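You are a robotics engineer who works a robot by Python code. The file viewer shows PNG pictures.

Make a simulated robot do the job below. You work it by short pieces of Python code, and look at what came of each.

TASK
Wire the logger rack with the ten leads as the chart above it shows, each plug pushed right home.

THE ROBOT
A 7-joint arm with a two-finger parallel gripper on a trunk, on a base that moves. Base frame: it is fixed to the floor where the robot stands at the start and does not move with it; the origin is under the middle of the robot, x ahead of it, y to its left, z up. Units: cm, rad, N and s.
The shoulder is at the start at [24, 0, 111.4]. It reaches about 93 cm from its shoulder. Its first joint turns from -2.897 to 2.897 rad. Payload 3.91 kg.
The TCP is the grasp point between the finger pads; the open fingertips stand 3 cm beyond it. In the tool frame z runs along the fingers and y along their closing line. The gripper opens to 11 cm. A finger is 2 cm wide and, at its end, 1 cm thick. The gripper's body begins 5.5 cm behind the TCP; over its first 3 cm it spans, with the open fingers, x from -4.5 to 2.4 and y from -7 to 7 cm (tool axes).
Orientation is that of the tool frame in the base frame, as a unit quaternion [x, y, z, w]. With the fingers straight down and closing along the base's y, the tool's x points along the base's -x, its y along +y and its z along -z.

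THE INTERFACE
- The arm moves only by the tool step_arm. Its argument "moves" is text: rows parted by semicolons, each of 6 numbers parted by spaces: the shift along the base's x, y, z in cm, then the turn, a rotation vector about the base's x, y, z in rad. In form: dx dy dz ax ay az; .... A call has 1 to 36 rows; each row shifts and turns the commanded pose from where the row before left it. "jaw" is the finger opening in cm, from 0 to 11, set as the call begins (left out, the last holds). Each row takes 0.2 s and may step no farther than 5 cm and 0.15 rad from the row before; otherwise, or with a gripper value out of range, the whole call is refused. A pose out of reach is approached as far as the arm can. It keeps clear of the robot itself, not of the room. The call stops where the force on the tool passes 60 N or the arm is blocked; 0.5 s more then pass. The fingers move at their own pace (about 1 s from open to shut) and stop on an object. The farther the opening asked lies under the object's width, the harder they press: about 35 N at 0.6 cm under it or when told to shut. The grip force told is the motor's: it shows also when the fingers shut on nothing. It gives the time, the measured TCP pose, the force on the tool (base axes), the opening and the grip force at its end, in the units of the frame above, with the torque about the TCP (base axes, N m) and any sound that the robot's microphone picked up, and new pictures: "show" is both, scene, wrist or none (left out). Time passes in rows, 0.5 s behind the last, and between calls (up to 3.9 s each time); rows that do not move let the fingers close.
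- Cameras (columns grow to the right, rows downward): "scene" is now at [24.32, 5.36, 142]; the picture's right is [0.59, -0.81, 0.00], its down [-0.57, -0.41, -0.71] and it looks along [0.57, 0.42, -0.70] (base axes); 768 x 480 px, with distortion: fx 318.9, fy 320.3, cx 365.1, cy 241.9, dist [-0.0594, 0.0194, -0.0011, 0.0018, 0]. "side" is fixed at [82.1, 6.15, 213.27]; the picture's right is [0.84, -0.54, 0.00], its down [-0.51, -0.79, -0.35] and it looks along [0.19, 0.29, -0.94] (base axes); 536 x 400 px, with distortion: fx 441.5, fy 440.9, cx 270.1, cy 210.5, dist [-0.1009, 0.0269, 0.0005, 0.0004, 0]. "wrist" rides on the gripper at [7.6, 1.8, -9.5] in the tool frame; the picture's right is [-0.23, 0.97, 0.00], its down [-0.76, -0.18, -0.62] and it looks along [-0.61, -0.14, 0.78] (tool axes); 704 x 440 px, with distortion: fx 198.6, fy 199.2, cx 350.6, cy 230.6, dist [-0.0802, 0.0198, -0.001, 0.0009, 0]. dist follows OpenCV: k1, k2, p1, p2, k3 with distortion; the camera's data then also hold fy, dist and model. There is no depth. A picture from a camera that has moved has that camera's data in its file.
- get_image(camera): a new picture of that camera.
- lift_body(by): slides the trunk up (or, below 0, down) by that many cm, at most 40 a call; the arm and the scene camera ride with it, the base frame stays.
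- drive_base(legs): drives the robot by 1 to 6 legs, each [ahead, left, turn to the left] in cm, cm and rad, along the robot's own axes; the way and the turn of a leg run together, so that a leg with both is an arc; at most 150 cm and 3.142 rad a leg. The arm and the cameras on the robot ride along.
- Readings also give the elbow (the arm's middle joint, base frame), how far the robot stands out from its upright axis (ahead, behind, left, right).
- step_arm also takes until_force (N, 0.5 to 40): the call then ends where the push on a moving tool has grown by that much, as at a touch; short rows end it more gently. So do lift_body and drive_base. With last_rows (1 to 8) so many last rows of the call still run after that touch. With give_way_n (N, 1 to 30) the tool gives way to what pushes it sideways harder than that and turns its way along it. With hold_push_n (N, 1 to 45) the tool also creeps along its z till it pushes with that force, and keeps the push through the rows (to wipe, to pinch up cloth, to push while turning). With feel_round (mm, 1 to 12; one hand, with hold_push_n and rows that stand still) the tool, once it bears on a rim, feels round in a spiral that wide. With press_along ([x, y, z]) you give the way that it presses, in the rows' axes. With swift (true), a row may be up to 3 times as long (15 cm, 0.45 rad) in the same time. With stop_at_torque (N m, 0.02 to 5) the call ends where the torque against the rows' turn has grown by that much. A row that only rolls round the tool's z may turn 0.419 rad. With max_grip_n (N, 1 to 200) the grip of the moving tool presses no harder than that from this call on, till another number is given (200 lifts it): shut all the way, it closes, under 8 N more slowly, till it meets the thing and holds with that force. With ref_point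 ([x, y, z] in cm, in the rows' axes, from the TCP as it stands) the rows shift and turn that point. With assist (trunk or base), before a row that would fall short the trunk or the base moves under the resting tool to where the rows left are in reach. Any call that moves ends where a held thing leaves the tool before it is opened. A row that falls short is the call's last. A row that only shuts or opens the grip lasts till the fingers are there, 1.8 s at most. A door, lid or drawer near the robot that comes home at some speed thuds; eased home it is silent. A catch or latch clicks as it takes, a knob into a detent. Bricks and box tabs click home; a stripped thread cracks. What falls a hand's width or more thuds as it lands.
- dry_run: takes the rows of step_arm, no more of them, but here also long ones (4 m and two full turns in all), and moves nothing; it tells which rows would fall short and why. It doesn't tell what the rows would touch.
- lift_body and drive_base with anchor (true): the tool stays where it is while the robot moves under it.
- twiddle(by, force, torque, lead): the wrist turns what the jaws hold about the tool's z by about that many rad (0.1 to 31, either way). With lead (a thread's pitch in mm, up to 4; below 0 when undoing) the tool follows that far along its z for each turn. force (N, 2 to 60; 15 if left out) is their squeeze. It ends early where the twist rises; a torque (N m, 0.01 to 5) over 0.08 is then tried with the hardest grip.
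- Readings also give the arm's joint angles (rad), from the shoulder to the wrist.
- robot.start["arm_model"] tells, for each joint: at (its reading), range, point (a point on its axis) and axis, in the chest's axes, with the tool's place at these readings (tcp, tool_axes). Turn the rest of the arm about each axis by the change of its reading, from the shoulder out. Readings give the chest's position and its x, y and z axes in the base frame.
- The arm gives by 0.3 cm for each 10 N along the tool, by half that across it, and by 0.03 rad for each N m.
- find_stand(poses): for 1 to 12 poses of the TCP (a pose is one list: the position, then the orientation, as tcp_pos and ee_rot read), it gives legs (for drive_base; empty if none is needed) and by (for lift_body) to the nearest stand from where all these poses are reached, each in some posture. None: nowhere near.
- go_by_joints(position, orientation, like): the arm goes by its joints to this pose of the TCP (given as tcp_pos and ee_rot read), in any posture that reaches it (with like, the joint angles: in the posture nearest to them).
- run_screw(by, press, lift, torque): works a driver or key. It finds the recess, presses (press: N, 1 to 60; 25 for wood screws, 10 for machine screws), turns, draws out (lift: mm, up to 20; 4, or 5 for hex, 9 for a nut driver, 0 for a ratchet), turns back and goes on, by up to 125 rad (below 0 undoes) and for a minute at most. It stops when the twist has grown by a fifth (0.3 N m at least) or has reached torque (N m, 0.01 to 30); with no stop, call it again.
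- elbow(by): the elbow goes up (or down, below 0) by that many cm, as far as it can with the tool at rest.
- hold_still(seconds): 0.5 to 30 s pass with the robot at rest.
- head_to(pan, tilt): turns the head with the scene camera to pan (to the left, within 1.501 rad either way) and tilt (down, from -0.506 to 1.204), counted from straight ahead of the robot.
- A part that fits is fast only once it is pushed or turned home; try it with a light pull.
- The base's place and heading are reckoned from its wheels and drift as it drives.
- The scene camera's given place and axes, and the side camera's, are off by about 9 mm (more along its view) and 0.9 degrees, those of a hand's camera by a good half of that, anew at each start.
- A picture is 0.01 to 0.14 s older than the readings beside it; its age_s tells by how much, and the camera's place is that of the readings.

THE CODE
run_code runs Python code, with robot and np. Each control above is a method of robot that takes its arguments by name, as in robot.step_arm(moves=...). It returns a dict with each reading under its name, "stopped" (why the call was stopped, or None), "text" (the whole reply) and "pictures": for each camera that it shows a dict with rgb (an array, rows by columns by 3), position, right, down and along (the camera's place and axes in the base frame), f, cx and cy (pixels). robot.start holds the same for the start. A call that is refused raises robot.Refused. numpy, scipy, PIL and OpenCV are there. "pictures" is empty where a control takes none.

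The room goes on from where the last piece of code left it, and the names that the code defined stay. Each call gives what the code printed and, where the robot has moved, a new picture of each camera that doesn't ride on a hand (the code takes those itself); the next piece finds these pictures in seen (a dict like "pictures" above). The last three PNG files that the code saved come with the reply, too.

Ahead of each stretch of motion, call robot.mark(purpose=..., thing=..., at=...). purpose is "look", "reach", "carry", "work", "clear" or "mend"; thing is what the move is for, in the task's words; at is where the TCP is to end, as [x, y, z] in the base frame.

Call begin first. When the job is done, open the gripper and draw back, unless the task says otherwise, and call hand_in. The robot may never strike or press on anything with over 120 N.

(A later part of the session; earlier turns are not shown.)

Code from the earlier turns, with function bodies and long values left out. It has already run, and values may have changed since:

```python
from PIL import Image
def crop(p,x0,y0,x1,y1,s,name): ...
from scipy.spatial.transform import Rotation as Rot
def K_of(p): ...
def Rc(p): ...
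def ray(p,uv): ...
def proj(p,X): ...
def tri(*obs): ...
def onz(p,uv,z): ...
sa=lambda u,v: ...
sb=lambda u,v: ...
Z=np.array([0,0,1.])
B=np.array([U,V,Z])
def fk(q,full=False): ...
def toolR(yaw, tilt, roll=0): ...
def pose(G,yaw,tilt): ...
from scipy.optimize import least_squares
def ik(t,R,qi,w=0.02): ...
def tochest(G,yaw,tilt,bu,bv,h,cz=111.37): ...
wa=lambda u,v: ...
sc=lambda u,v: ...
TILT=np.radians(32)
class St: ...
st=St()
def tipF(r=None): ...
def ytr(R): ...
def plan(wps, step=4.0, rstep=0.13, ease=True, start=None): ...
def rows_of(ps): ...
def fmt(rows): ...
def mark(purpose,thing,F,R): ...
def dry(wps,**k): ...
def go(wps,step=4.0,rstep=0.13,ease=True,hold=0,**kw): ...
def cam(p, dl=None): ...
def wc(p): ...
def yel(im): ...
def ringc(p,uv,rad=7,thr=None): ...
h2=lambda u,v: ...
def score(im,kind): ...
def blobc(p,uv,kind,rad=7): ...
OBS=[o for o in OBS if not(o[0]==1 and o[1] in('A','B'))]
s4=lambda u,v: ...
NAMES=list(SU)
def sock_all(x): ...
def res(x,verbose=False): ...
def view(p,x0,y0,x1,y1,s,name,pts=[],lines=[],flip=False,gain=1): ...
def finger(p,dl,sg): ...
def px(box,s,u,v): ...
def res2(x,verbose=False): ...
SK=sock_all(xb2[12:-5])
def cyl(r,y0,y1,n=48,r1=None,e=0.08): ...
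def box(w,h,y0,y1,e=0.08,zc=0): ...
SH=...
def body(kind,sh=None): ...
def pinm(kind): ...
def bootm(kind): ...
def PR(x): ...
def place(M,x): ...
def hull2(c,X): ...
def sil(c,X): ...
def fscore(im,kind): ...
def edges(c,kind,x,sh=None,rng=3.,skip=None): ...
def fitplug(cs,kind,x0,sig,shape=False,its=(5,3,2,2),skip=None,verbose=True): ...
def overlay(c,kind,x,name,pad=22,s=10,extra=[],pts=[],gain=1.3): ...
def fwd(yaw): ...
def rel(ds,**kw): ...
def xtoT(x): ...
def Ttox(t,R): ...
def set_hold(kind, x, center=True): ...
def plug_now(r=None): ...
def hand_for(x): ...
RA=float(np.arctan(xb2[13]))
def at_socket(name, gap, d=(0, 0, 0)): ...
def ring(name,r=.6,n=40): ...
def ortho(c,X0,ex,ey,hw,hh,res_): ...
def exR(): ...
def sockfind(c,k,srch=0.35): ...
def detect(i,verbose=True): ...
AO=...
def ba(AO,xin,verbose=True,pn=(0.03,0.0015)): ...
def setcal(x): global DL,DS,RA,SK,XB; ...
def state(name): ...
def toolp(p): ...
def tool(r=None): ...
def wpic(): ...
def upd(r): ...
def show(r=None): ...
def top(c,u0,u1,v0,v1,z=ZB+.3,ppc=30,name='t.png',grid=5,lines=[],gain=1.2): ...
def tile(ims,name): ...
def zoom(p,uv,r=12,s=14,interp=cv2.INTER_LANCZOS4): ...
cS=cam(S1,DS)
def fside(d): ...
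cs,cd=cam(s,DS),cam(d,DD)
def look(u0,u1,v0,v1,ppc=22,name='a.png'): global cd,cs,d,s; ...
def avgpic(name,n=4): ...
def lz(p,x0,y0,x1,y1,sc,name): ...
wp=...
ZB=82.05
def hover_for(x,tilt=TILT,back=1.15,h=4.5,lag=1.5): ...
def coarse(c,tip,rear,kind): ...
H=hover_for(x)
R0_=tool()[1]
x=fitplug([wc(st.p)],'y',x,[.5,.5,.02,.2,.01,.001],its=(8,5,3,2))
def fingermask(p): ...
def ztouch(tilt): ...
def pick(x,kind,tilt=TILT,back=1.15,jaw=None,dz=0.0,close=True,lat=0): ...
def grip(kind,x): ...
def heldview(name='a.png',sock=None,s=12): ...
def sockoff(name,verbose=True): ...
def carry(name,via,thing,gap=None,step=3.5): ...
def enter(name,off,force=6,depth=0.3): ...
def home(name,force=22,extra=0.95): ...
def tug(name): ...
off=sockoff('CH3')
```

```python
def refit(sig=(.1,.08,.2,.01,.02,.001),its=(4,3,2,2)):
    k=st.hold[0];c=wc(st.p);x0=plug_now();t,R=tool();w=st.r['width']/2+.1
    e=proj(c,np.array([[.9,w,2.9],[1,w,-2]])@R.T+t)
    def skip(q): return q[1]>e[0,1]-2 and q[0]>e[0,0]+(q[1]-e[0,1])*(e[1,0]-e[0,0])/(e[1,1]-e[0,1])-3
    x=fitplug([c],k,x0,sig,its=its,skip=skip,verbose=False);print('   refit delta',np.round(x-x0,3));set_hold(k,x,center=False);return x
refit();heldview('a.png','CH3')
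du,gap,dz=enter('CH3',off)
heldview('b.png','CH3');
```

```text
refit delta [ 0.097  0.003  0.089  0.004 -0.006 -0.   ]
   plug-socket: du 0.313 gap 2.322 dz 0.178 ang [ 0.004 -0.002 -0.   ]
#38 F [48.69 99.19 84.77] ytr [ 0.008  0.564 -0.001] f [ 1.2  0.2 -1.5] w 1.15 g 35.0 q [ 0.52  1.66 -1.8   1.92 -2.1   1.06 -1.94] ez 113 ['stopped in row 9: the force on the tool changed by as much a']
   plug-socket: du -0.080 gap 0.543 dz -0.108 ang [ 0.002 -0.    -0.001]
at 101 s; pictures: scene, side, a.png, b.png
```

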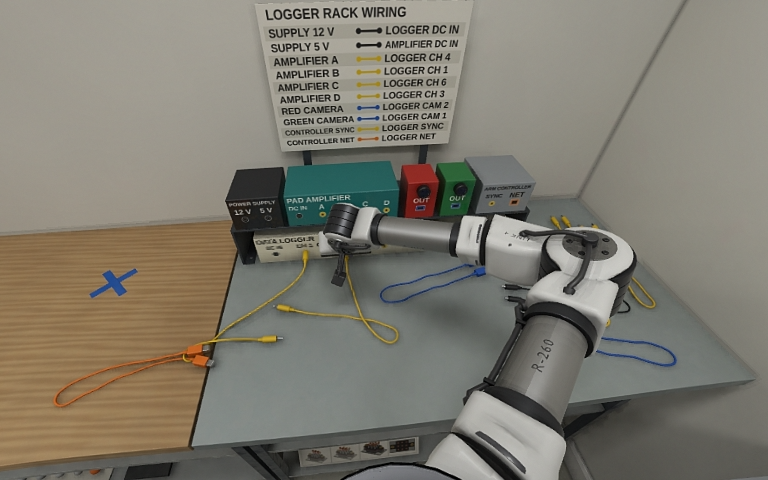

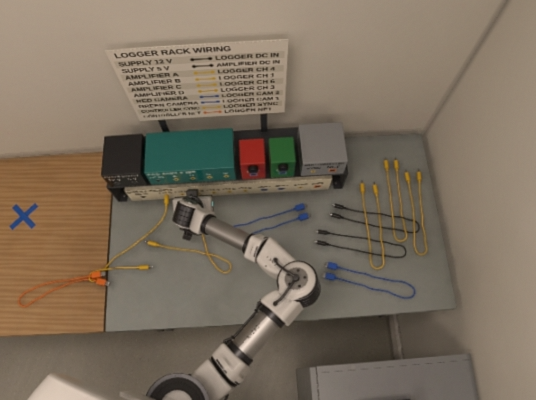

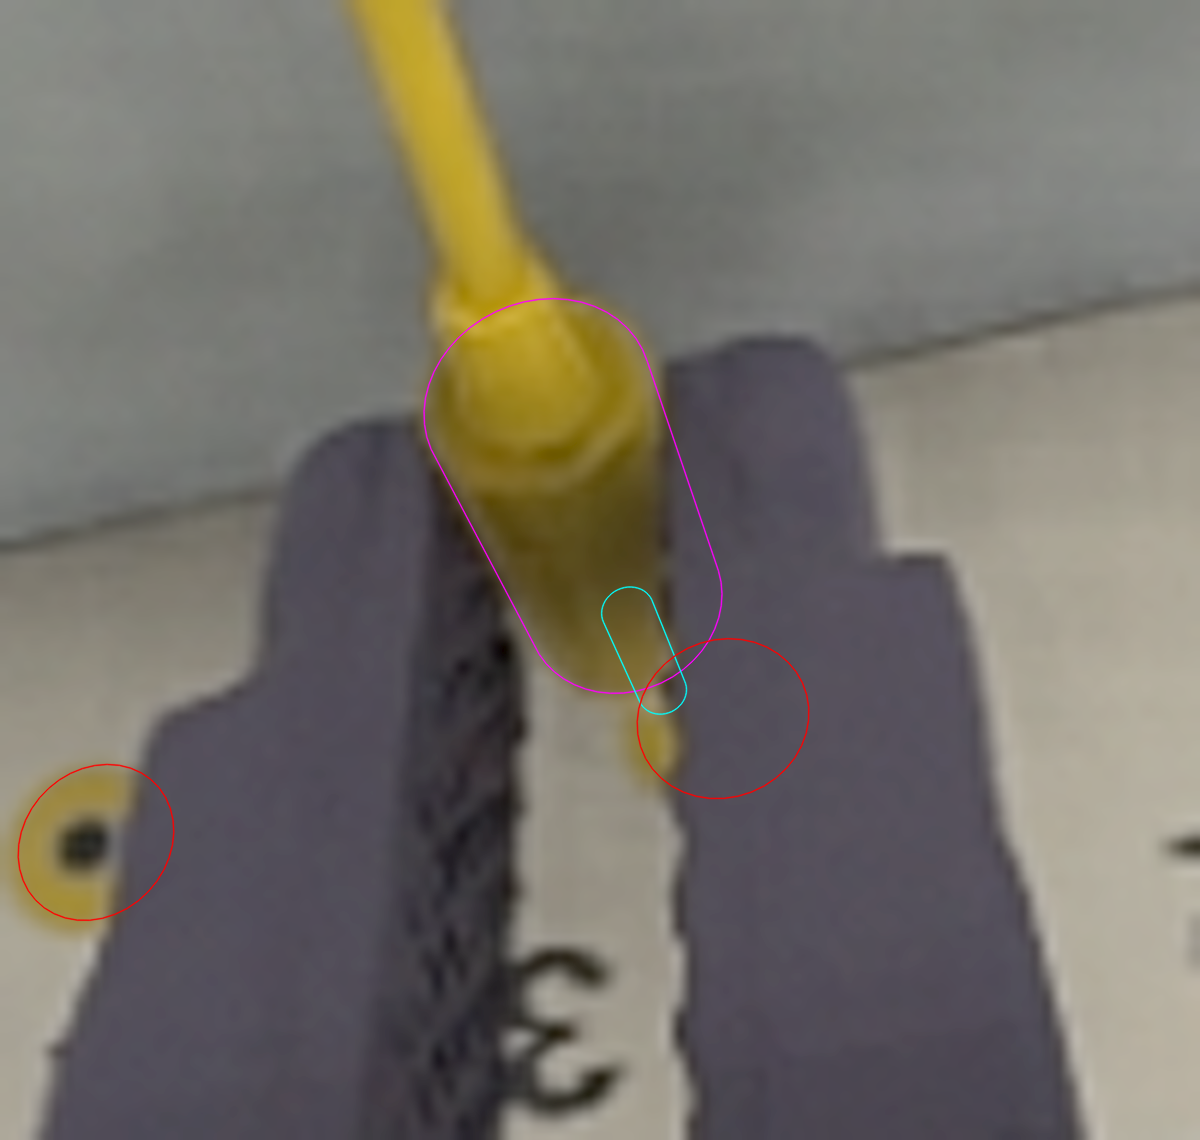

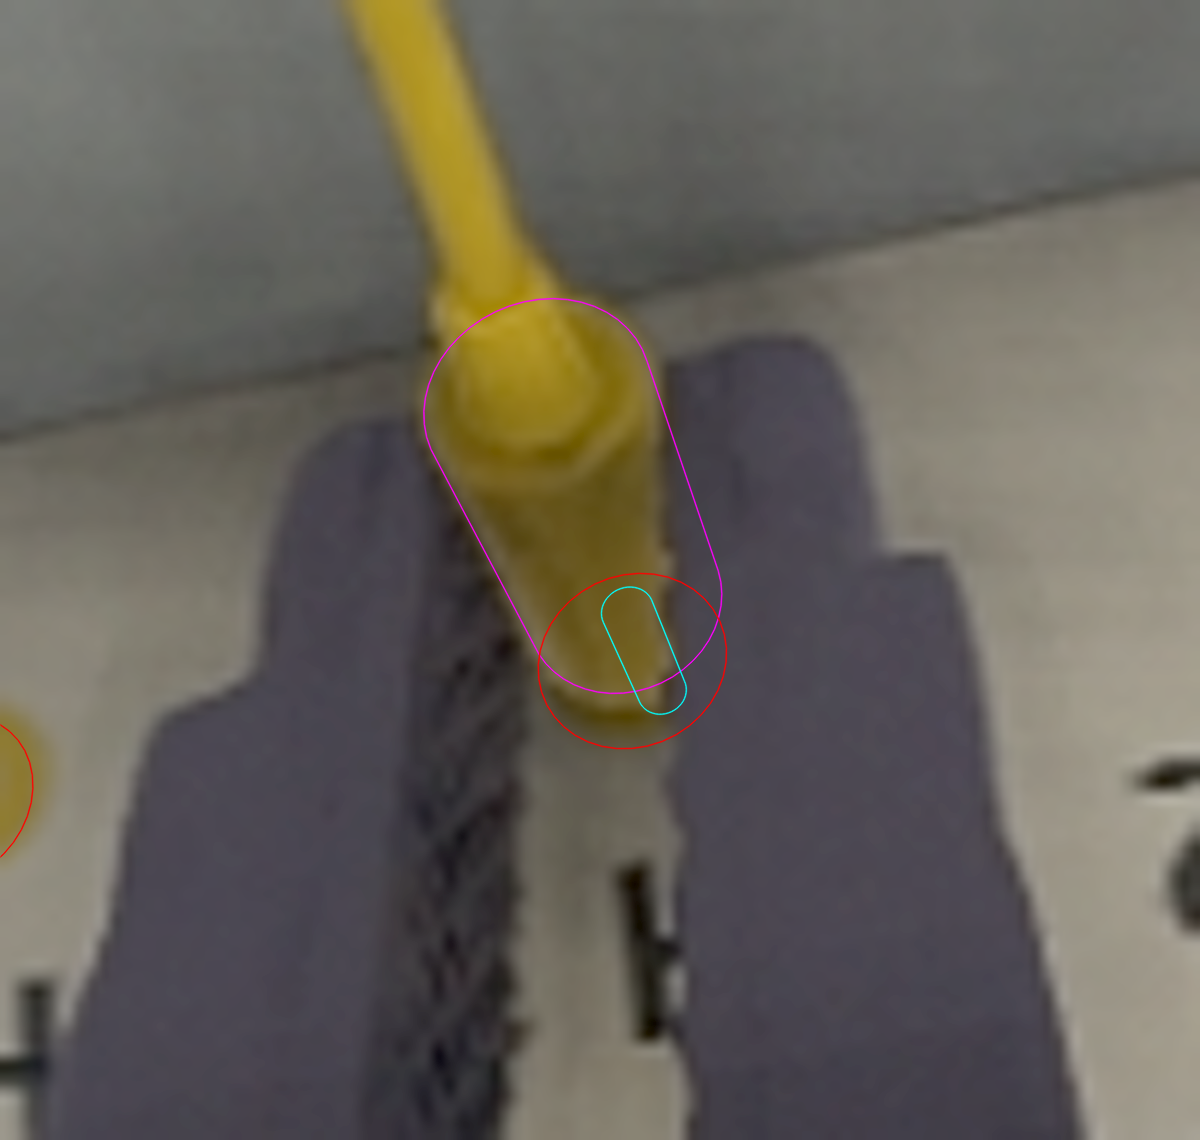

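```python
r=home('CH3');print(tug('CH3'))
look(5,125,55,115,ppc=11)
```

```text
plug-socket: du -0.080 gap 0.543 dz -0.108 ang [ 0.002 -0.    -0.001]
#39 F [48.88 99.54 85.  ] ytr [ 0.005  0.551 -0.005] f [ 1.2 -4.   2.4] w 1.15 g 35.2 q [ 0.5   1.66 -1.8   1.9  -2.08  1.06 -1.96] ez 114 ['heard: snap', 'stopped in row 9: the force on the tool changed by as much a']
   plug-socket: du 0.114 gap 0.193 dz 0.112 ang [-0.002 -0.014 -0.005]
   plug-socket: du 0.114 gap 0.193 dz 0.112 ang [-0.002 -0.014 -0.005]
#40 F [48.69 99.64 84.95] ytr [ 0.007  0.567 -0.   ] f [1.4 2.6 1.9] w 1.15 g 35.4 q [ 0.51  1.66 -1.8   1.91 -2.1   1.06 -1.95] ez 113 
   plug-socket: du -0.081 gap 0.092 dz 0.074 ang [ 0.     0.002 -0.   ]
(np.float64(2.5887013635353764), np.float64(0.0921393354652441))
at 105 s; pictures: scene, side, a.png
```

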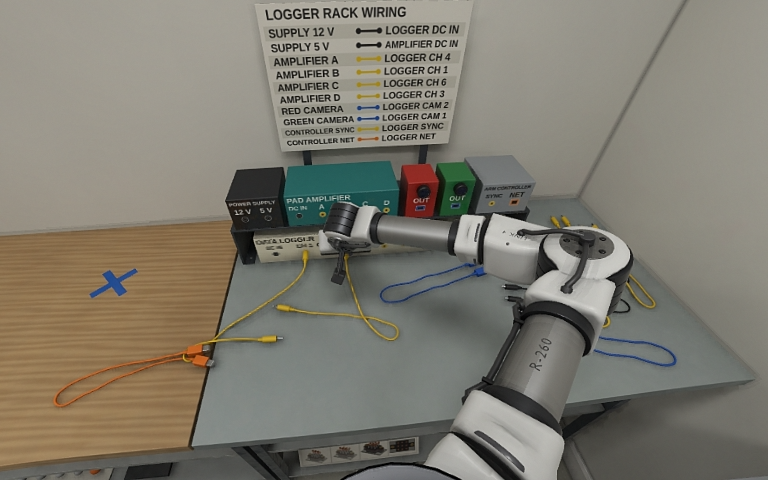

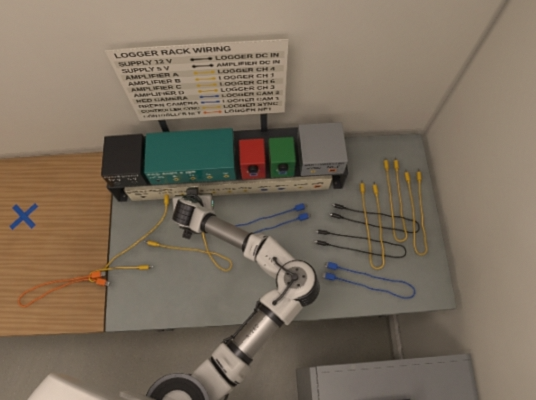

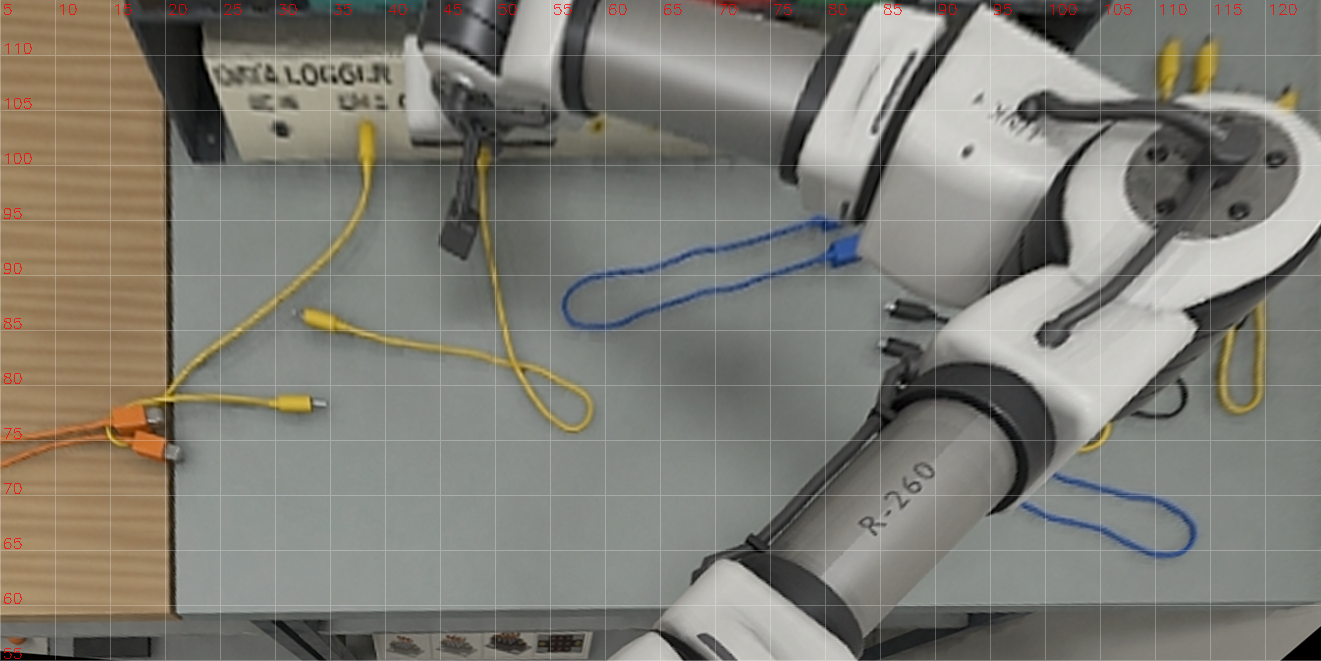

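```python
st.seated['CH3']='y'
p=st.W[2];t,R=toolp(p);c=wc(p)
for uv in [(338,648),(402,555),(1003,457),(1095,552)]:
    o,d_=ray(c,h2(*uv));o=R.T@(o-t);d_=R.T@d_;print(uv,o+d_*(2.4-o[0])/d_[0])
c0,c1=wc(st.W[0]),wc(st.W[1])
SH['b'].update(w=2.0,h=1.1,L=2.7)
xb4=fitplug([c0,c1,cS],'b',coarse(c0,h2(682,349),h2(650,355),'b'),[.5,.5,.2,.2,.005,.005],shape=True,its=(4,3,2,2))
xb3_=fitplug([c0,c1,cS],'b',coarse(c0,h2(696,380),h2(665,386),'b'),[.5,.5,.2,.2,.005,.005],shape=True,its=(4,3,2,2))
SH['b'].update(w=(xb4[6]+xb3_[6])/2,h=(xb4[7]+xb3_[7])/2,L=(xb4[8]+xb3_[8])/2)
tile([overlay(c0,'b',xb4[:6],None,pad=8,s=12),overlay(c1,'b',xb4[:6],None,pad=8,s=8)],'a.png')
ims=[ortho(wc(st.W[i]),(SK['CAM1']+SK['LNET'])/2+[0,0,1],exR(),Z,11,3,.018) for i in (2,37)]+[ortho(wc(st.W[i]),SK['SYNC']+[-4,0,1],exR(),Z,11,3,.018) for i in (2,20)]
Image.fromarray(np.vstack(ims)).save('b.png')
```

```text
(338, 648) [ 2.4   -5.178 -7.697]
(402, 555) [ 2.4   -5.185 -5.893]
(1003, 457) [ 2.4    5.18  -5.907]
(1095, 552) [ 2.4    5.229 -7.672]
fit [87.102 72.963 82.578  1.257  0.    -0.     1.745  1.135  2.726] n [45, 94, 42] med 0.13
fit [88.136 76.187 82.6    1.261 -0.    -0.     1.744  1.146  2.694] n [41, 66, 39] med 0.09
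at 105 s; pictures: a.png, b.png
```

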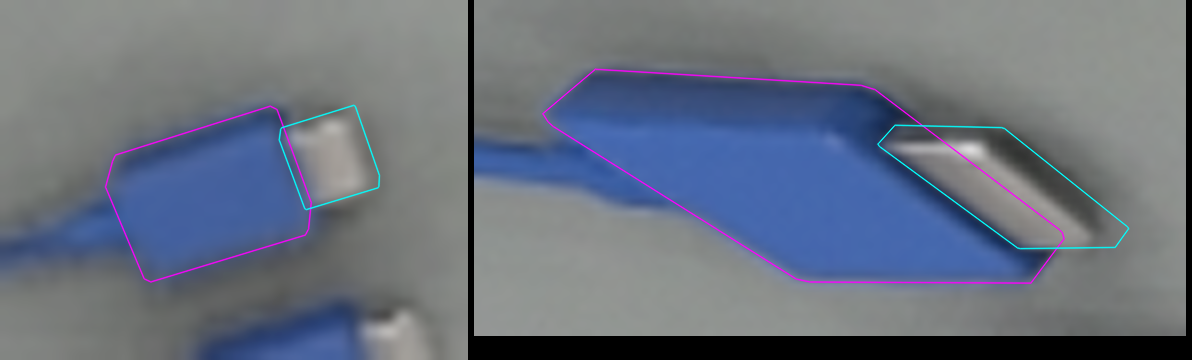

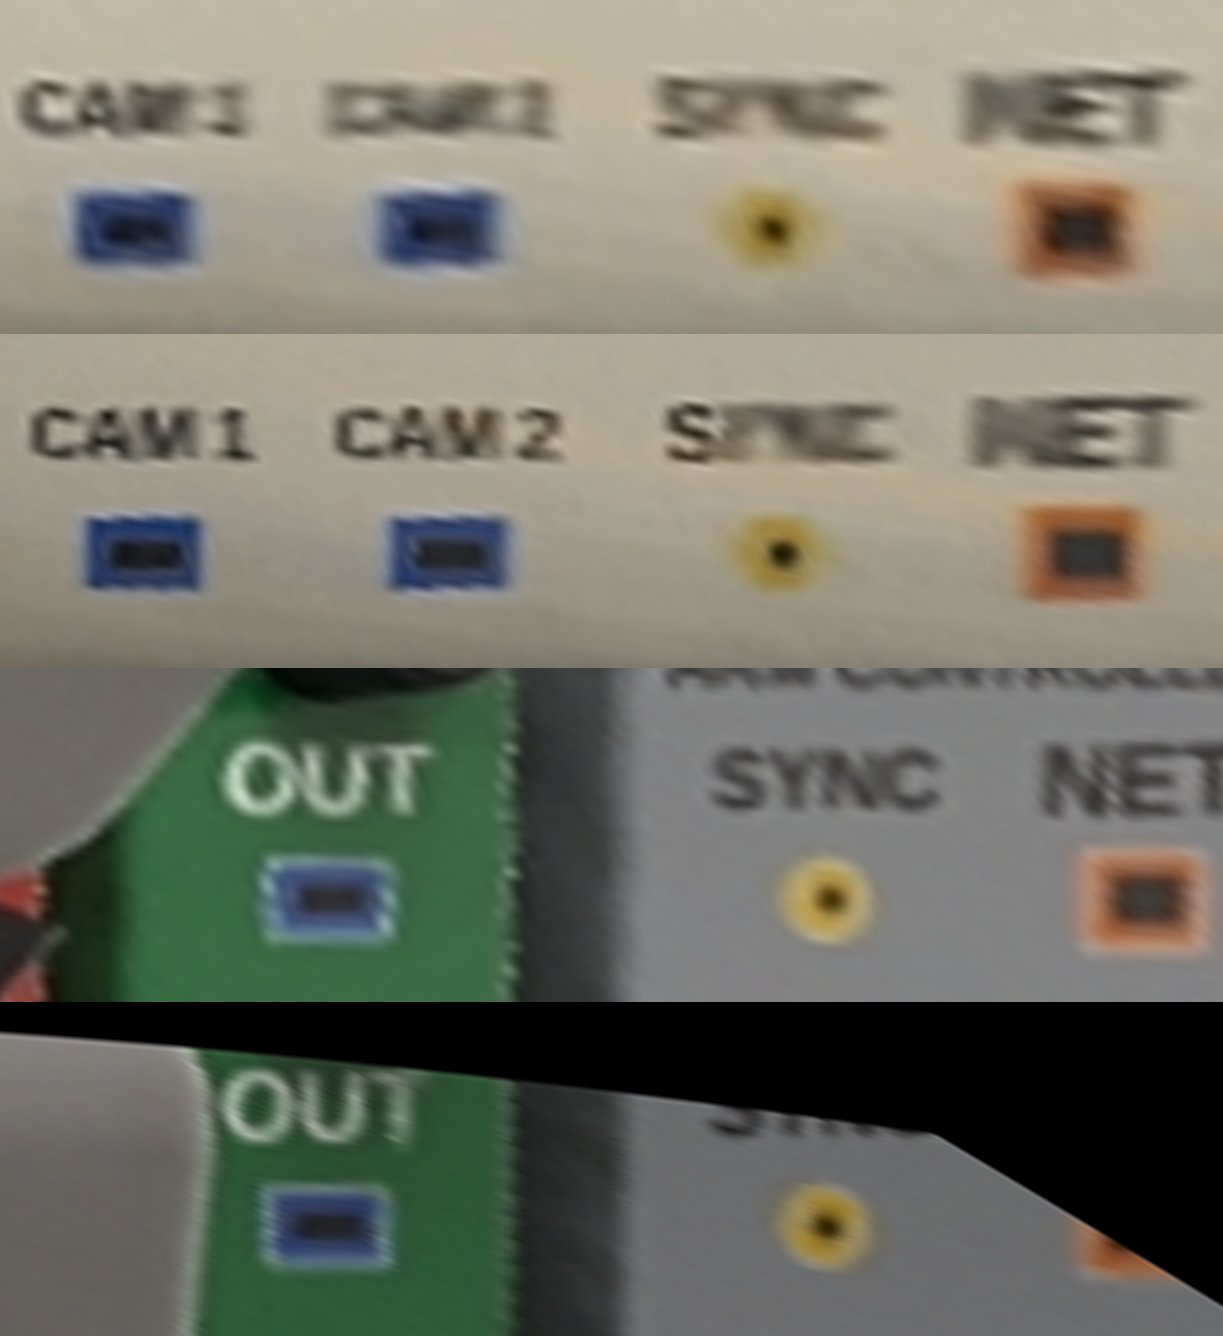

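```python
SH['b'].update(pin=1.0)
xb2_=fitplug([c0,c1,cS],'b',coarse(cS,(486,270.5),(475,273.5),'b'),[.5,.5,.02,.2,.005,.005],its=(4,3,2,2))
xb1_=fitplug([c0,c1,cS],'b',coarse(cS,(478,261.5),(467,264.5),'b'),[.5,.5,.02,.2,.005,.005],its=(4,3,2,2))
def leave(name,jaw):
    mark('clear','plug in '+name,tipF()+[0,-5,4],tool()[1]);rel([[0,0,0]],jaw=jaw)
    F0,R0_=tipF(),tool()[1];f=fwd(RA)
    return [(F0-1.0*f+[0,0,1.8],R0_),(F0-6*f+[0,0,4.5],R0_)]
H=hover_for(xb2_)
wp=leave('CH3',2.6)+[((66,89,90),toolR(-.8,TILT)),H]
print(dry(wp));mark('reach','blue lead for LOGGER CAM 2',*H);go(wp)
x=fitplug([wc(st.p)],'b',xb2_,[.3,.3,.02,.1,.01,.01],its=(5,3,2));overlay(wc(st.p),'b',x,'b.png',pad=50,s=7);lz(st.p,0,0,704,440,2,'a.png')
```

```text
fit [83.2   92.438 82.624 -1.301 -0.    -0.   ] n [36, 41, 31] med 0.15
fit [82.288 95.723 82.624 -1.308 -0.    -0.   ] n [36, 37, 31] med 0.13
#41 F [48.71 99.54 84.73] ytr [0.006 0.559 0.002] f [0.6 1.6 1.1] w 2.67 g 0.1 q [ 0.51  1.66 -1.8   1.91 -2.09  1.06 -1.95] ez 113 
every row is in reach
#42 F [80.48 91.69 87.16] ytr [-1.298  0.56  -0.003] f [ 0.2 -0.4  0.1] w 2.67 g 0.1 q [ 0.82  1.72 -1.8   1.74 -2.01  1.48 -1.25] ez 115 
fit [83.015 92.212 82.621 -1.307  0.002 -0.003] n [84] med 0.11
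at 109 s; pictures: scene, side, b.png, a.png
```

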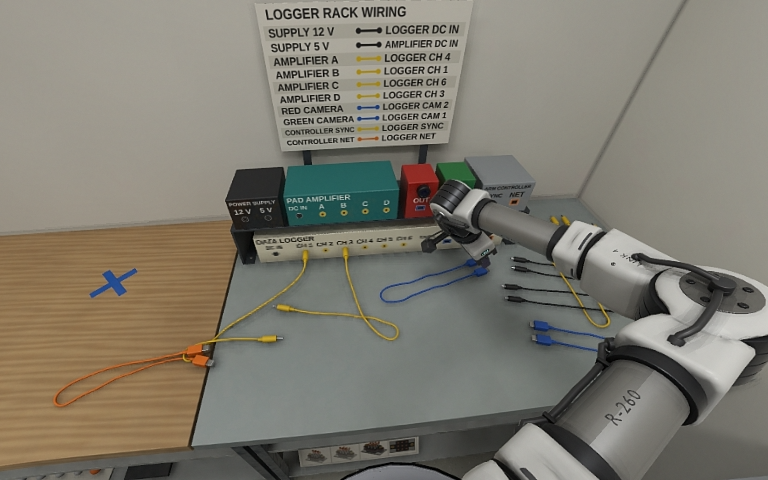

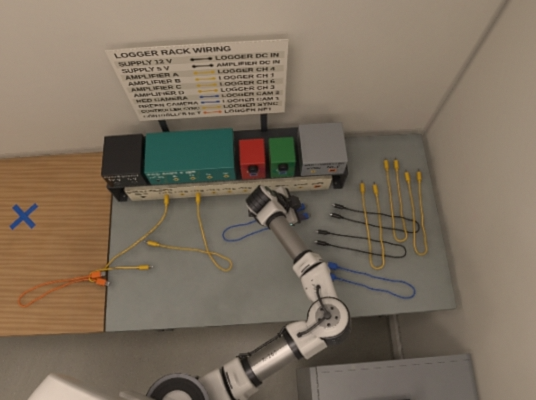

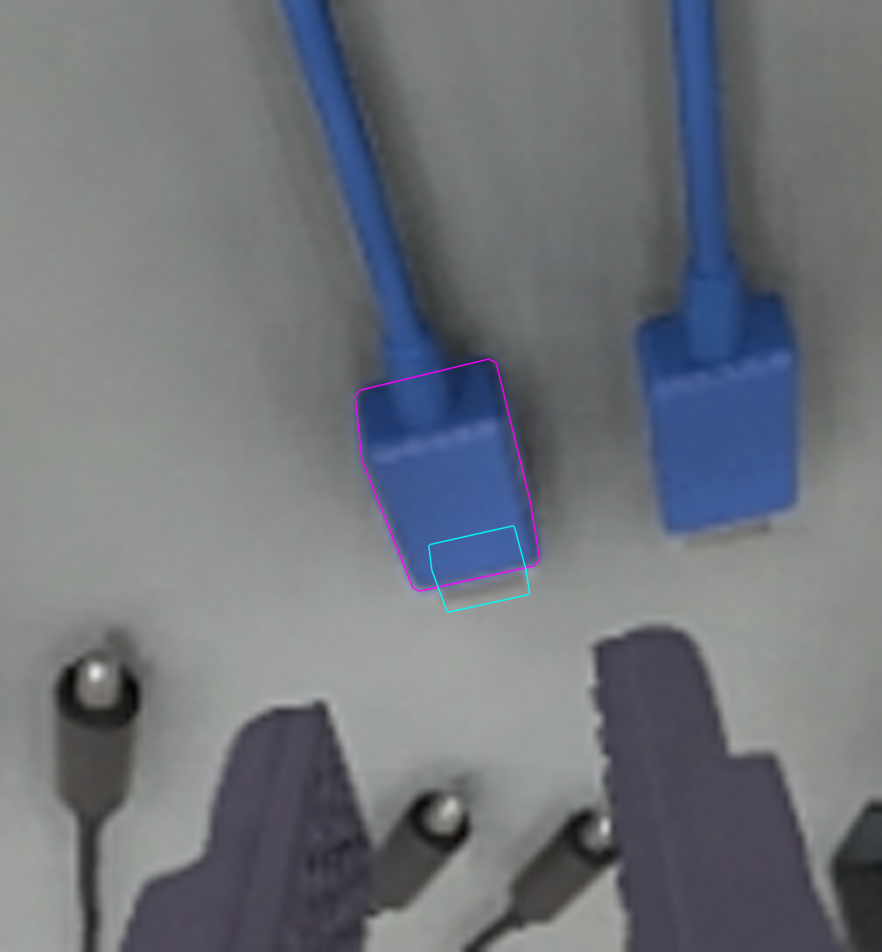

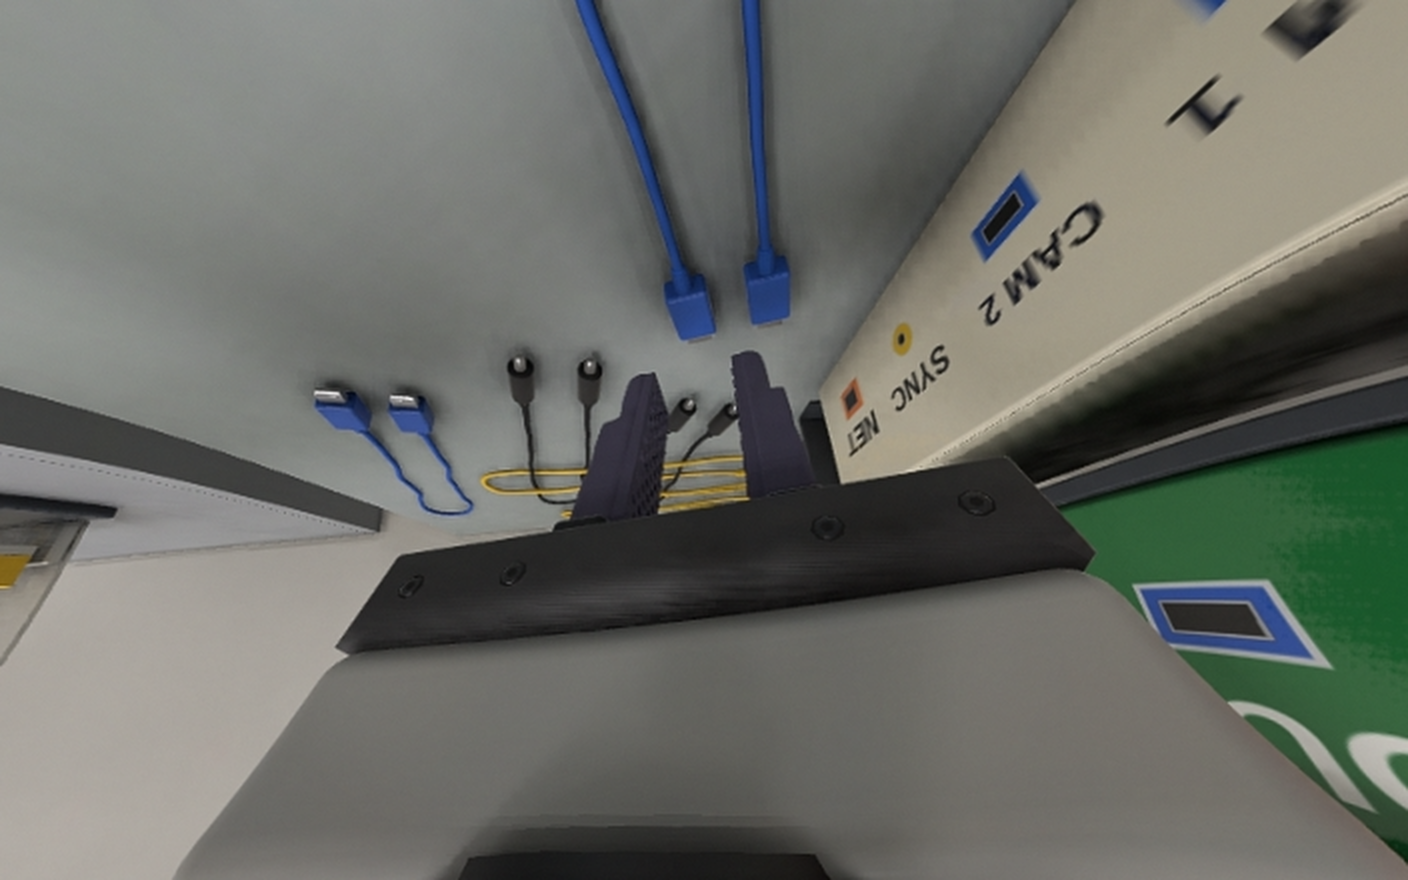

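```python
sv=dict(st.seated);st.seated={}
for i in [9,10,11,17,19,20,22,34,35,37,38,40,41,42]: AO+=[o for o in detect(i,False) if o[1] not in('CH1',) and not(i>=38 and o[1]=='CH3')]
st.seated=sv
AO+=[o for o in OBS if o[0]<2 and (o[0],o[1]) not in {(a[0],a[1]) for a in AO}]
print(len(AO),sorted({(o[0]) for o in AO}))
xb4_=ba(AO,XB,pn=(0.05,0.002))
```

```text
101 [0, 1, 2, 3, 4, 6, 9, 10, 11, 17, 19, 20, 22, 34, 35, 37, 38, 40, 41, 42]
dl [ 0.061  1.01  -0.125  0.007  0.002  0.   ] [0.023 0.123 0.076 0.001 0.001 0.001]
rack [100.838   0.01   85.031  96.54 ] [0.056 0.002 0.142 0.136] fing [ 0.801  2.905 -1.055  2.793  0.084] cost 44.65080199481589 397
{'12V': 26.61, '5V': 31.88, 'ADC': 38.94, 'A': 44.14, 'B': 49.05, 'C': 53.94, 'D': 58.85, 'RED': 66.86, 'GREEN': 75.31, 'SYNC': 84.33, 'NET': 90.04, 'LDC': 31.36, 'CH1': 38.86, 'CH2': 43.86, 'CH3': 48.86, 'CH4': 53.86, 'CH5': 58.85, 'CH6': 63.85, 'CAM1': 69.81, 'CAM2': 75.31, 'LSYNC': 81.31, 'LNET': 86.79}
[[ 0.001  0.    -0.001  0.     0.     0.   ]
 [ 0.046  0.016  0.057  0.001 -0.001  0.002]
 [ 0.006  0.009 -0.011  0.001  0.001 -0.   ]
 [ 0.034 -0.05   0.038 -0.001  0.001  0.   ]
 [-0.066  0.057 -0.063  0.001  0.001 -0.   ]
 [-0.083 -0.058  0.021 -0.001  0.001 -0.002]
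 [ 0.001 -0.008 -0.03  -0.     0.    -0.   ]
 [ 0.024  0.029  0.019  0.002 -0.002 -0.   ]]
at 109 s; pictures: none, as the robot has not moved
```

```python
setcal(xb4_);ZB=82.03
x=fitplug([wc(st.p)],'b',np.r_[x[:2],ZB+.57,x[3:]],[.3,.3,.01,.1,.01,.01],its=(5,3,2))
pick(x,'b',lat=0.1,dz=-0.05)
carry('CAM2',[(tipF()+[0,-.5,2.5],tool()[1]),((77,92.5,85.5),toolR(-.3,TILT))],'blue lead');off=sockoff('CAM2');refit();state('CAM2');heldview('a.png','CAM2');
```

```text
fit [83.029 92.225 82.6   -1.31   0.003 -0.006] n [85] med 0.12
#43 F [82.13 91.78 82.53] ytr [-1.307  0.555 -0.002] f [0.6 0.3 2.6] w 2.63 g 0.1 q [ 0.81  1.64 -1.86  1.68 -2.08  1.43 -1.25] ez 113 
#44 F [81.98 91.79 82.66] ytr [-1.31   0.559  0.   ] f [-0.1 -0.5  2.6] w 1.7 g 35.7 q [ 0.81  1.64 -1.86  1.68 -2.08  1.43 -1.24] ez 113 
   hold [ 0.    1.12 -0.07]
#45 F [75.33 97.99 84.66] ytr [ 0.008  0.556 -0.002] f [-0.5  0.3  0.2] w 1.7 g 34.8 q [ 0.94  1.69 -1.84  1.71 -1.74  0.78 -2.66] ez 114 
   plug-socket: du -0.003 gap 1.904 dz -0.435 ang [-0.002  0.    -0.002]
      D [-0.04 -0.08] 0.1      CH4 [-0.03 -0.08] 0.11      CH5 [-0.02 -0.07] 0.13      CH6 [-0.03 -0.07] 0.13      LNET [-0.02 -0.04] 0.16 => off [-0.026 -0.062]
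   refit delta [ 0.081  0.017  0.101  0.004 -0.012  0.   ]
   plug-socket: du 0.078 gap 1.888 dz -0.335 ang [ 0.002 -0.012 -0.002]
at 115 s; pictures: scene, side, a.png
```

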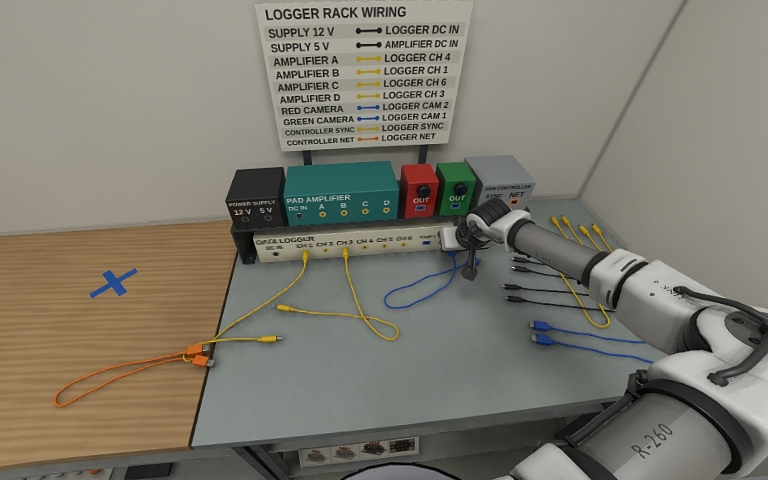

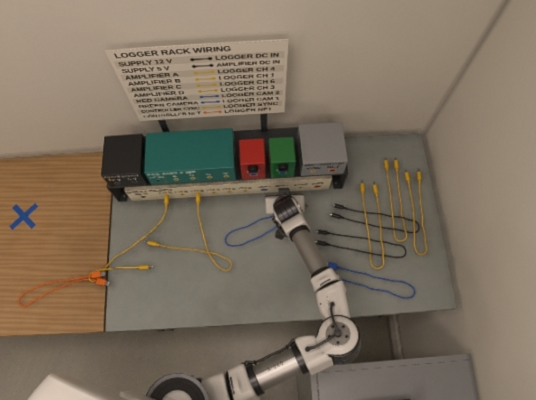

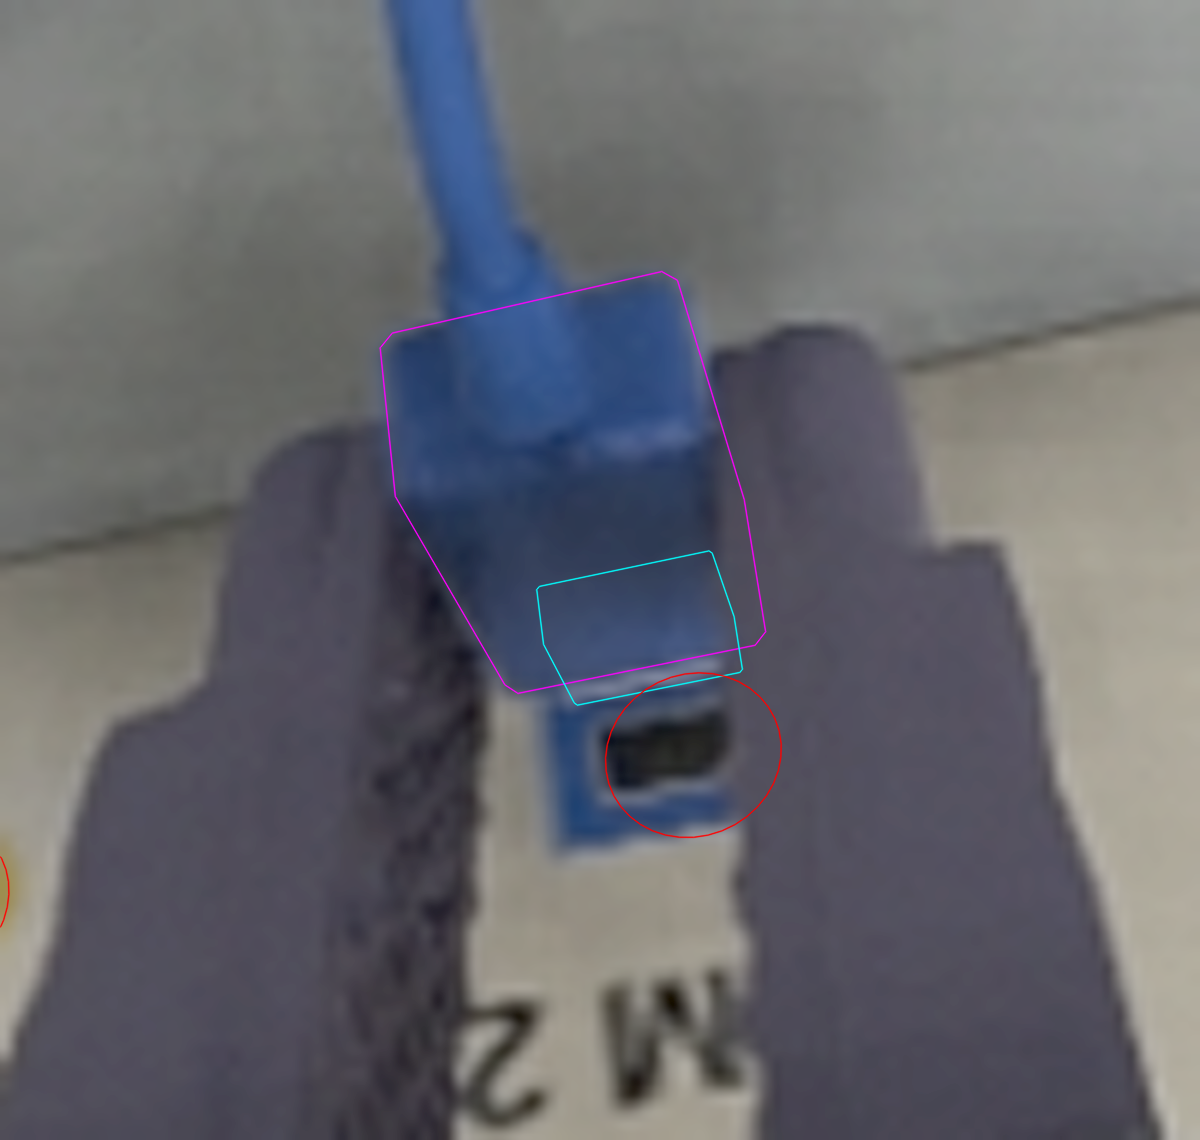

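```python
du,gap,dz=enter('CAM2',off,depth=0.1)
heldview('b.png','CAM2');off=sockoff('CAM2')
```

```text
plug-socket: du 0.078 gap 1.888 dz -0.335 ang [ 0.002 -0.012 -0.002]
#46 F [75.26 99.21 85.27] ytr [0.006 0.566 0.005] f [ 0.4 -2.2 -0.4] w 1.7 g 35.2 q [ 0.92  1.68 -1.83  1.68 -1.73  0.78 -2.68] ez 114 ['stopped in row 6: the force on the tool changed by as much a']
   plug-socket: du 0.023 gap 0.668 dz 0.284 ang [ 0.001 -0.002  0.005]
      CH5 [0.09 0.26] 0.14      CH6 [0.03 0.26] 0.16 => off [0.049 0.261]
at 117 s; pictures: scene, side, b.png
```

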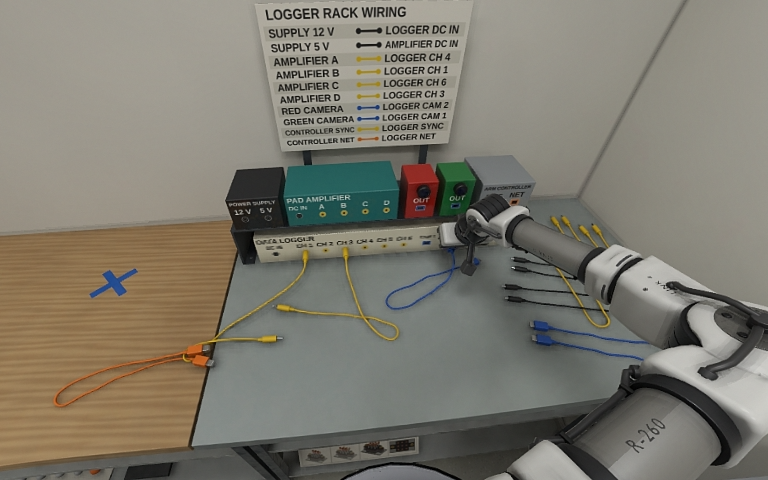

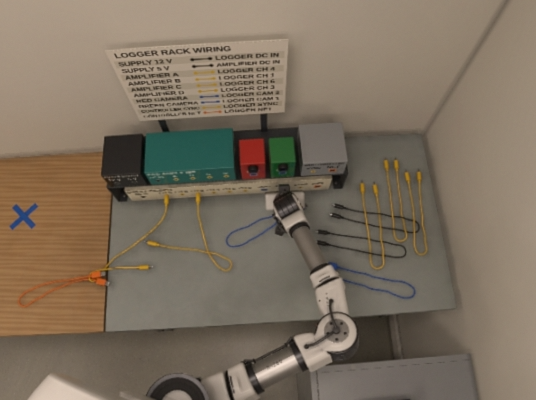

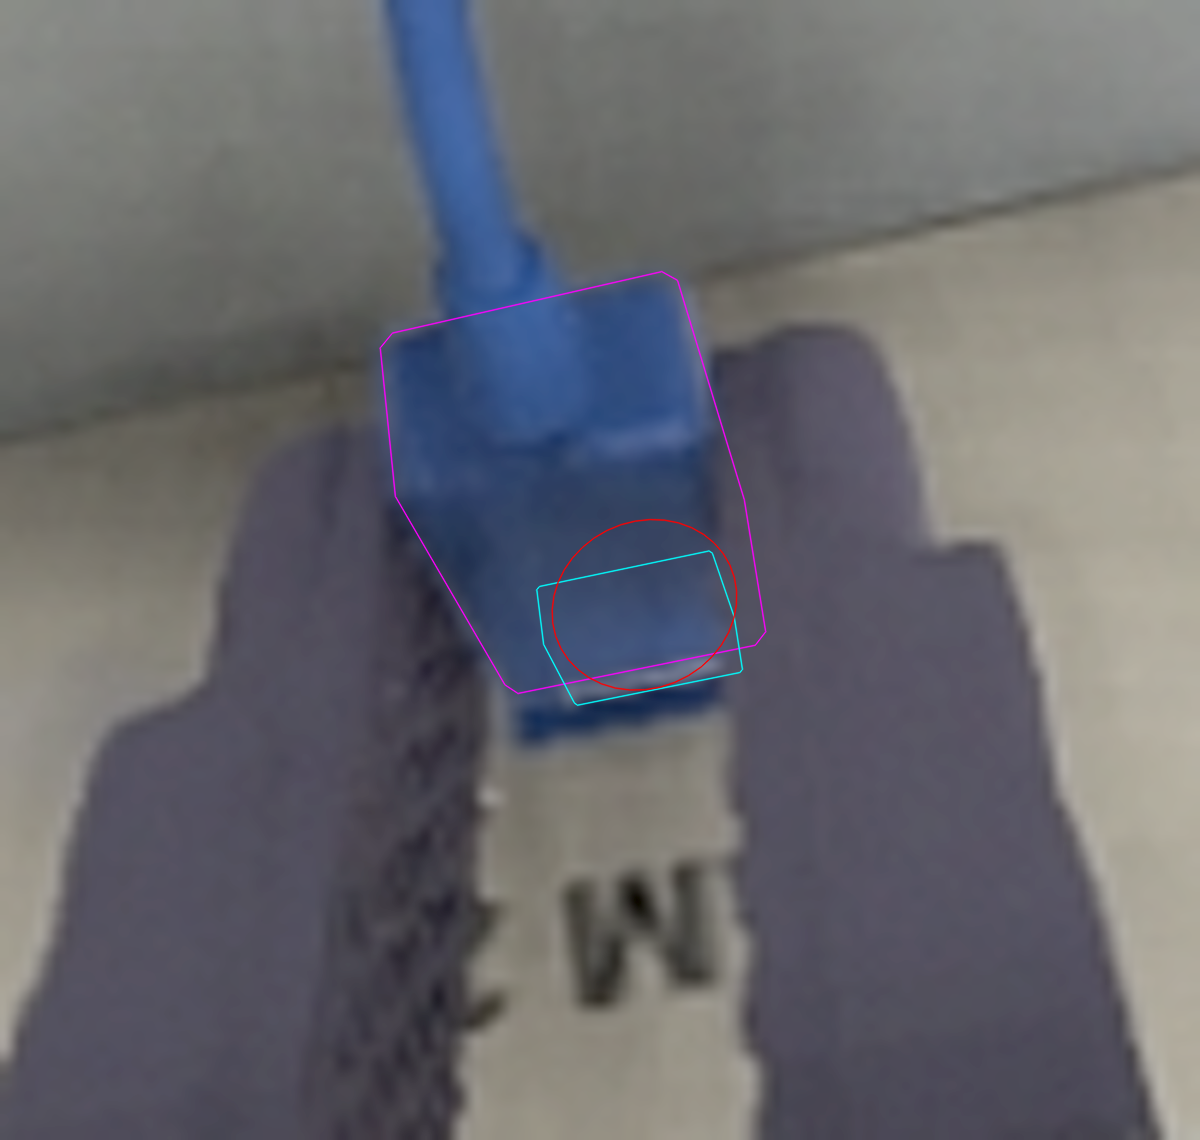

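```python
def pnp(p,verbose=True,sig=(.12,.003)):
    c=wc(p);ob=[]
    for k in NAMES:
        if k in st.seated: continue
        f_=sockfind(c,k,srch=.55)
        if f_ is not None: ob.append((k,f_[0]))
    if not ob: print('   pnp: no sockets');return None
    t,R=toolp(p);Fp=t+3*R[:,2];X=np.array([SK[k] for k,_ in ob]);uv=np.array([u for _,u in ob])
    def f(z):
        Xn=(X-Fp-z[:3])@Rot.from_rotvec(z[3:]).as_matrix()+Fp
        return np.r_[(proj(c,Xn)-uv).ravel()/.2,z[:3]/sig[0],z[3:]/sig[1]]
    s_=least_squares(f,np.zeros(6),loss='soft_l1');sd=np.sqrt(np.diag(np.linalg.inv(s_.jac.T@s_.jac)))
    if verbose: print('   pnp',[k for k,_ in ob],'true-read',np.round(s_.x,3),'sd',np.round(sd[:3],2),'res',np.round(np.abs(s_.fun[:-6]*.2).max(),2))
    return s_.x
for i in (45,46): pnp(st.W[i])
print(st.r['tcp_pos'],B@np.array(st.r['tcp_pos']),tool()[0])
for i in range(3):
    p=wpic();print(toolp(p)[0],p['age_s']);pnp(p)
```

```text
pnp ['D', 'CH4', 'CH5', 'CH6', 'LNET'] true-read [0.027 0.001 0.051 0.    0.001 0.   ] sd [0.02 0.02 0.02] res 0.08
   pnp ['CH5', 'CH6'] true-read [ 0.07  -0.131 -0.179 -0.    -0.     0.001] sd [0.05 0.09 0.05] res 0.07
[113.61, 47.86, 87.63] [75.416 97.521 87.63 ] [75.286 97.603 87.802]
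[75.286 97.603 87.802] 0.02
   pnp ['CH5', 'CH6'] true-read [ 0.069 -0.131 -0.179 -0.    -0.     0.001] sd [0.05 0.09 0.05] res 0.07
[75.286 97.603 87.802] 0.02
   pnp ['CH5', 'CH6'] true-read [ 0.069 -0.131 -0.179 -0.    -0.     0.001] sd [0.05 0.09 0.05] res 0.07
[75.286 97.603 87.802] 0.02
   pnp ['CH5', 'CH6'] true-read [ 0.069 -0.131 -0.179 -0.    -0.     0.001] sd [0.05 0.09 0.05] res 0.07
at 117 s; pictures: none, as the robot has not moved
```

```python
def fixpose(p,z):
    # put the measured correction into the picture's camera pose
    t,R=toolp(p);Fp=t+3*R[:,2];Rz=Rot.from_rotvec(z[3:]).as_matrix();c=cam(p)
    o=Rz@(c['position']-Fp)+Fp+z[:3];Rn=Rc(c)@Rz.T
    p['position']=B.T@o;p['right'],p['down'],p['along']=Rn@B;p['fixed']=True
def onface(c,uv,name):
    o,d_=ray(c,uv);n=fwd(RA);X=o+d_*((SK[name]-o)@n)/(d_@n);return np.array([(X-SK[name])@exR(),(X-SK[name])[2]])
p45=dict(st.W[45]);fixpose(p45,pnp(p45));p46=dict(st.W[46]);fixpose(p46,pnp(p46))
print('corner',onface(wc(p45),px((300,150),12,557,857),'CAM2'),onface(wc(p46),px((300,150),12,519,749),'CAM2'))
print('hole',onface(wc(p45),px((300,150),12,612,792),'CAM2'),onface(wc(p45),px((300,150),12,600,730),'CAM2'))
st.p=p46;state('CAM2')
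for pin in (.8,.9,1.):
    X=place(np.array([[.6,pin,.225],[-.6,pin,.225]]),plug_now());print(pin,(proj(wc(p46),X)-[300,150]+.5)*12)
x=plug_now();print('tip on face',onface(wc(p46),px((300,150),12,574,704),'CAM2'),onface(wc(p46),px((300,150),12,720,672),'CAM2'))
Image.fromarray(ortho(wc(st.W[42]),SK['CAM2'],exR(),Z,2,1.5,.005)).save('a.png')
```

```text
pnp ['D', 'CH4', 'CH5', 'CH6', 'LNET'] true-read [0.027 0.001 0.051 0.    0.001 0.   ] sd [0.02 0.02 0.02] res 0.08
   pnp ['CH5', 'CH6'] true-read [ 0.07  -0.131 -0.179 -0.    -0.     0.001] sd [0.05 0.09 0.05] res 0.07
corner [1.114 0.654] [1.084 0.656]
hole [0.651 0.231] [ 0.68  -0.278]
   plug-socket: du 0.090 gap 0.800 dz 0.104 ang [ 0.002 -0.002  0.005]
0.8 [[569.274 695.216]
 [738.973 660.928]]
0.9 [[572.359 701.086]
 [741.134 667.055]]
1.0 [[575.411 706.892]
 [743.271 673.114]]
tip on face [0.661 0.404] [-0.373  0.39 ]
at 117 s; pictures: a.png
```

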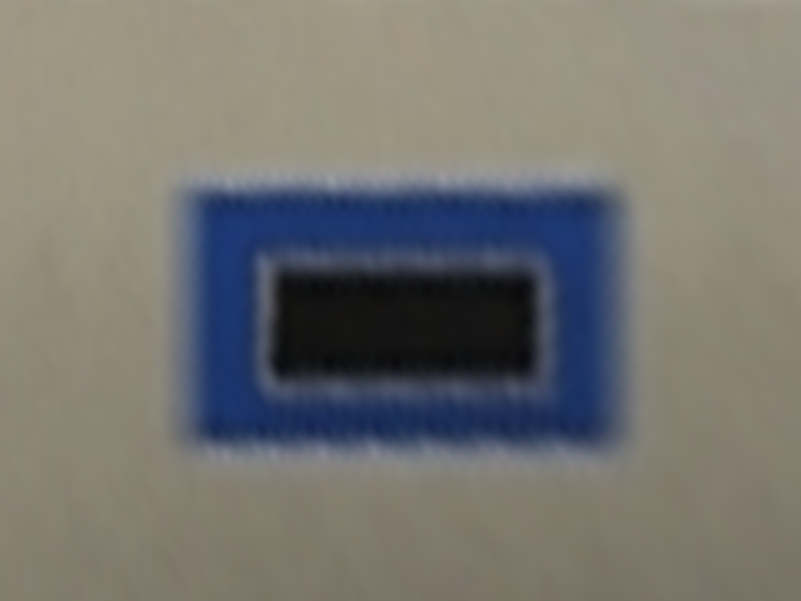

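```python
SH['b'].update(pin=0.9)
def locate():
    z=pnp(st.p)
    if z is not None: fixpose(st.p,z)
    return z is not None
f=fwd(RA)
rel([[-.08,-.05,-.12]]+[.15*f]*5,until_force=6);locate();state('CAM2');heldview('b.png','CAM2');
```

```text
#50 F [75.29 99.48 84.96] ytr [0.006 0.563 0.005] f [ 0.1 -0.5 -0.7] w 1.7 g 35.3 q [ 0.91  1.68 -1.83  1.66 -1.73  0.78 -2.67] ez 114 ['stopped in row 6: the force on the tool changed by as much a']
   pnp ['CH4', 'CH5', 'CH6'] true-read [-0.045 -0.018 -0.044 -0.    -0.    -0.001] sd [0.04 0.07 0.04] res 0.14
   plug-socket: du 0.010 gap 0.419 dz -0.074 ang [-0.001 -0.005  0.005]
at 119 s; pictures: scene, side, b.png
```

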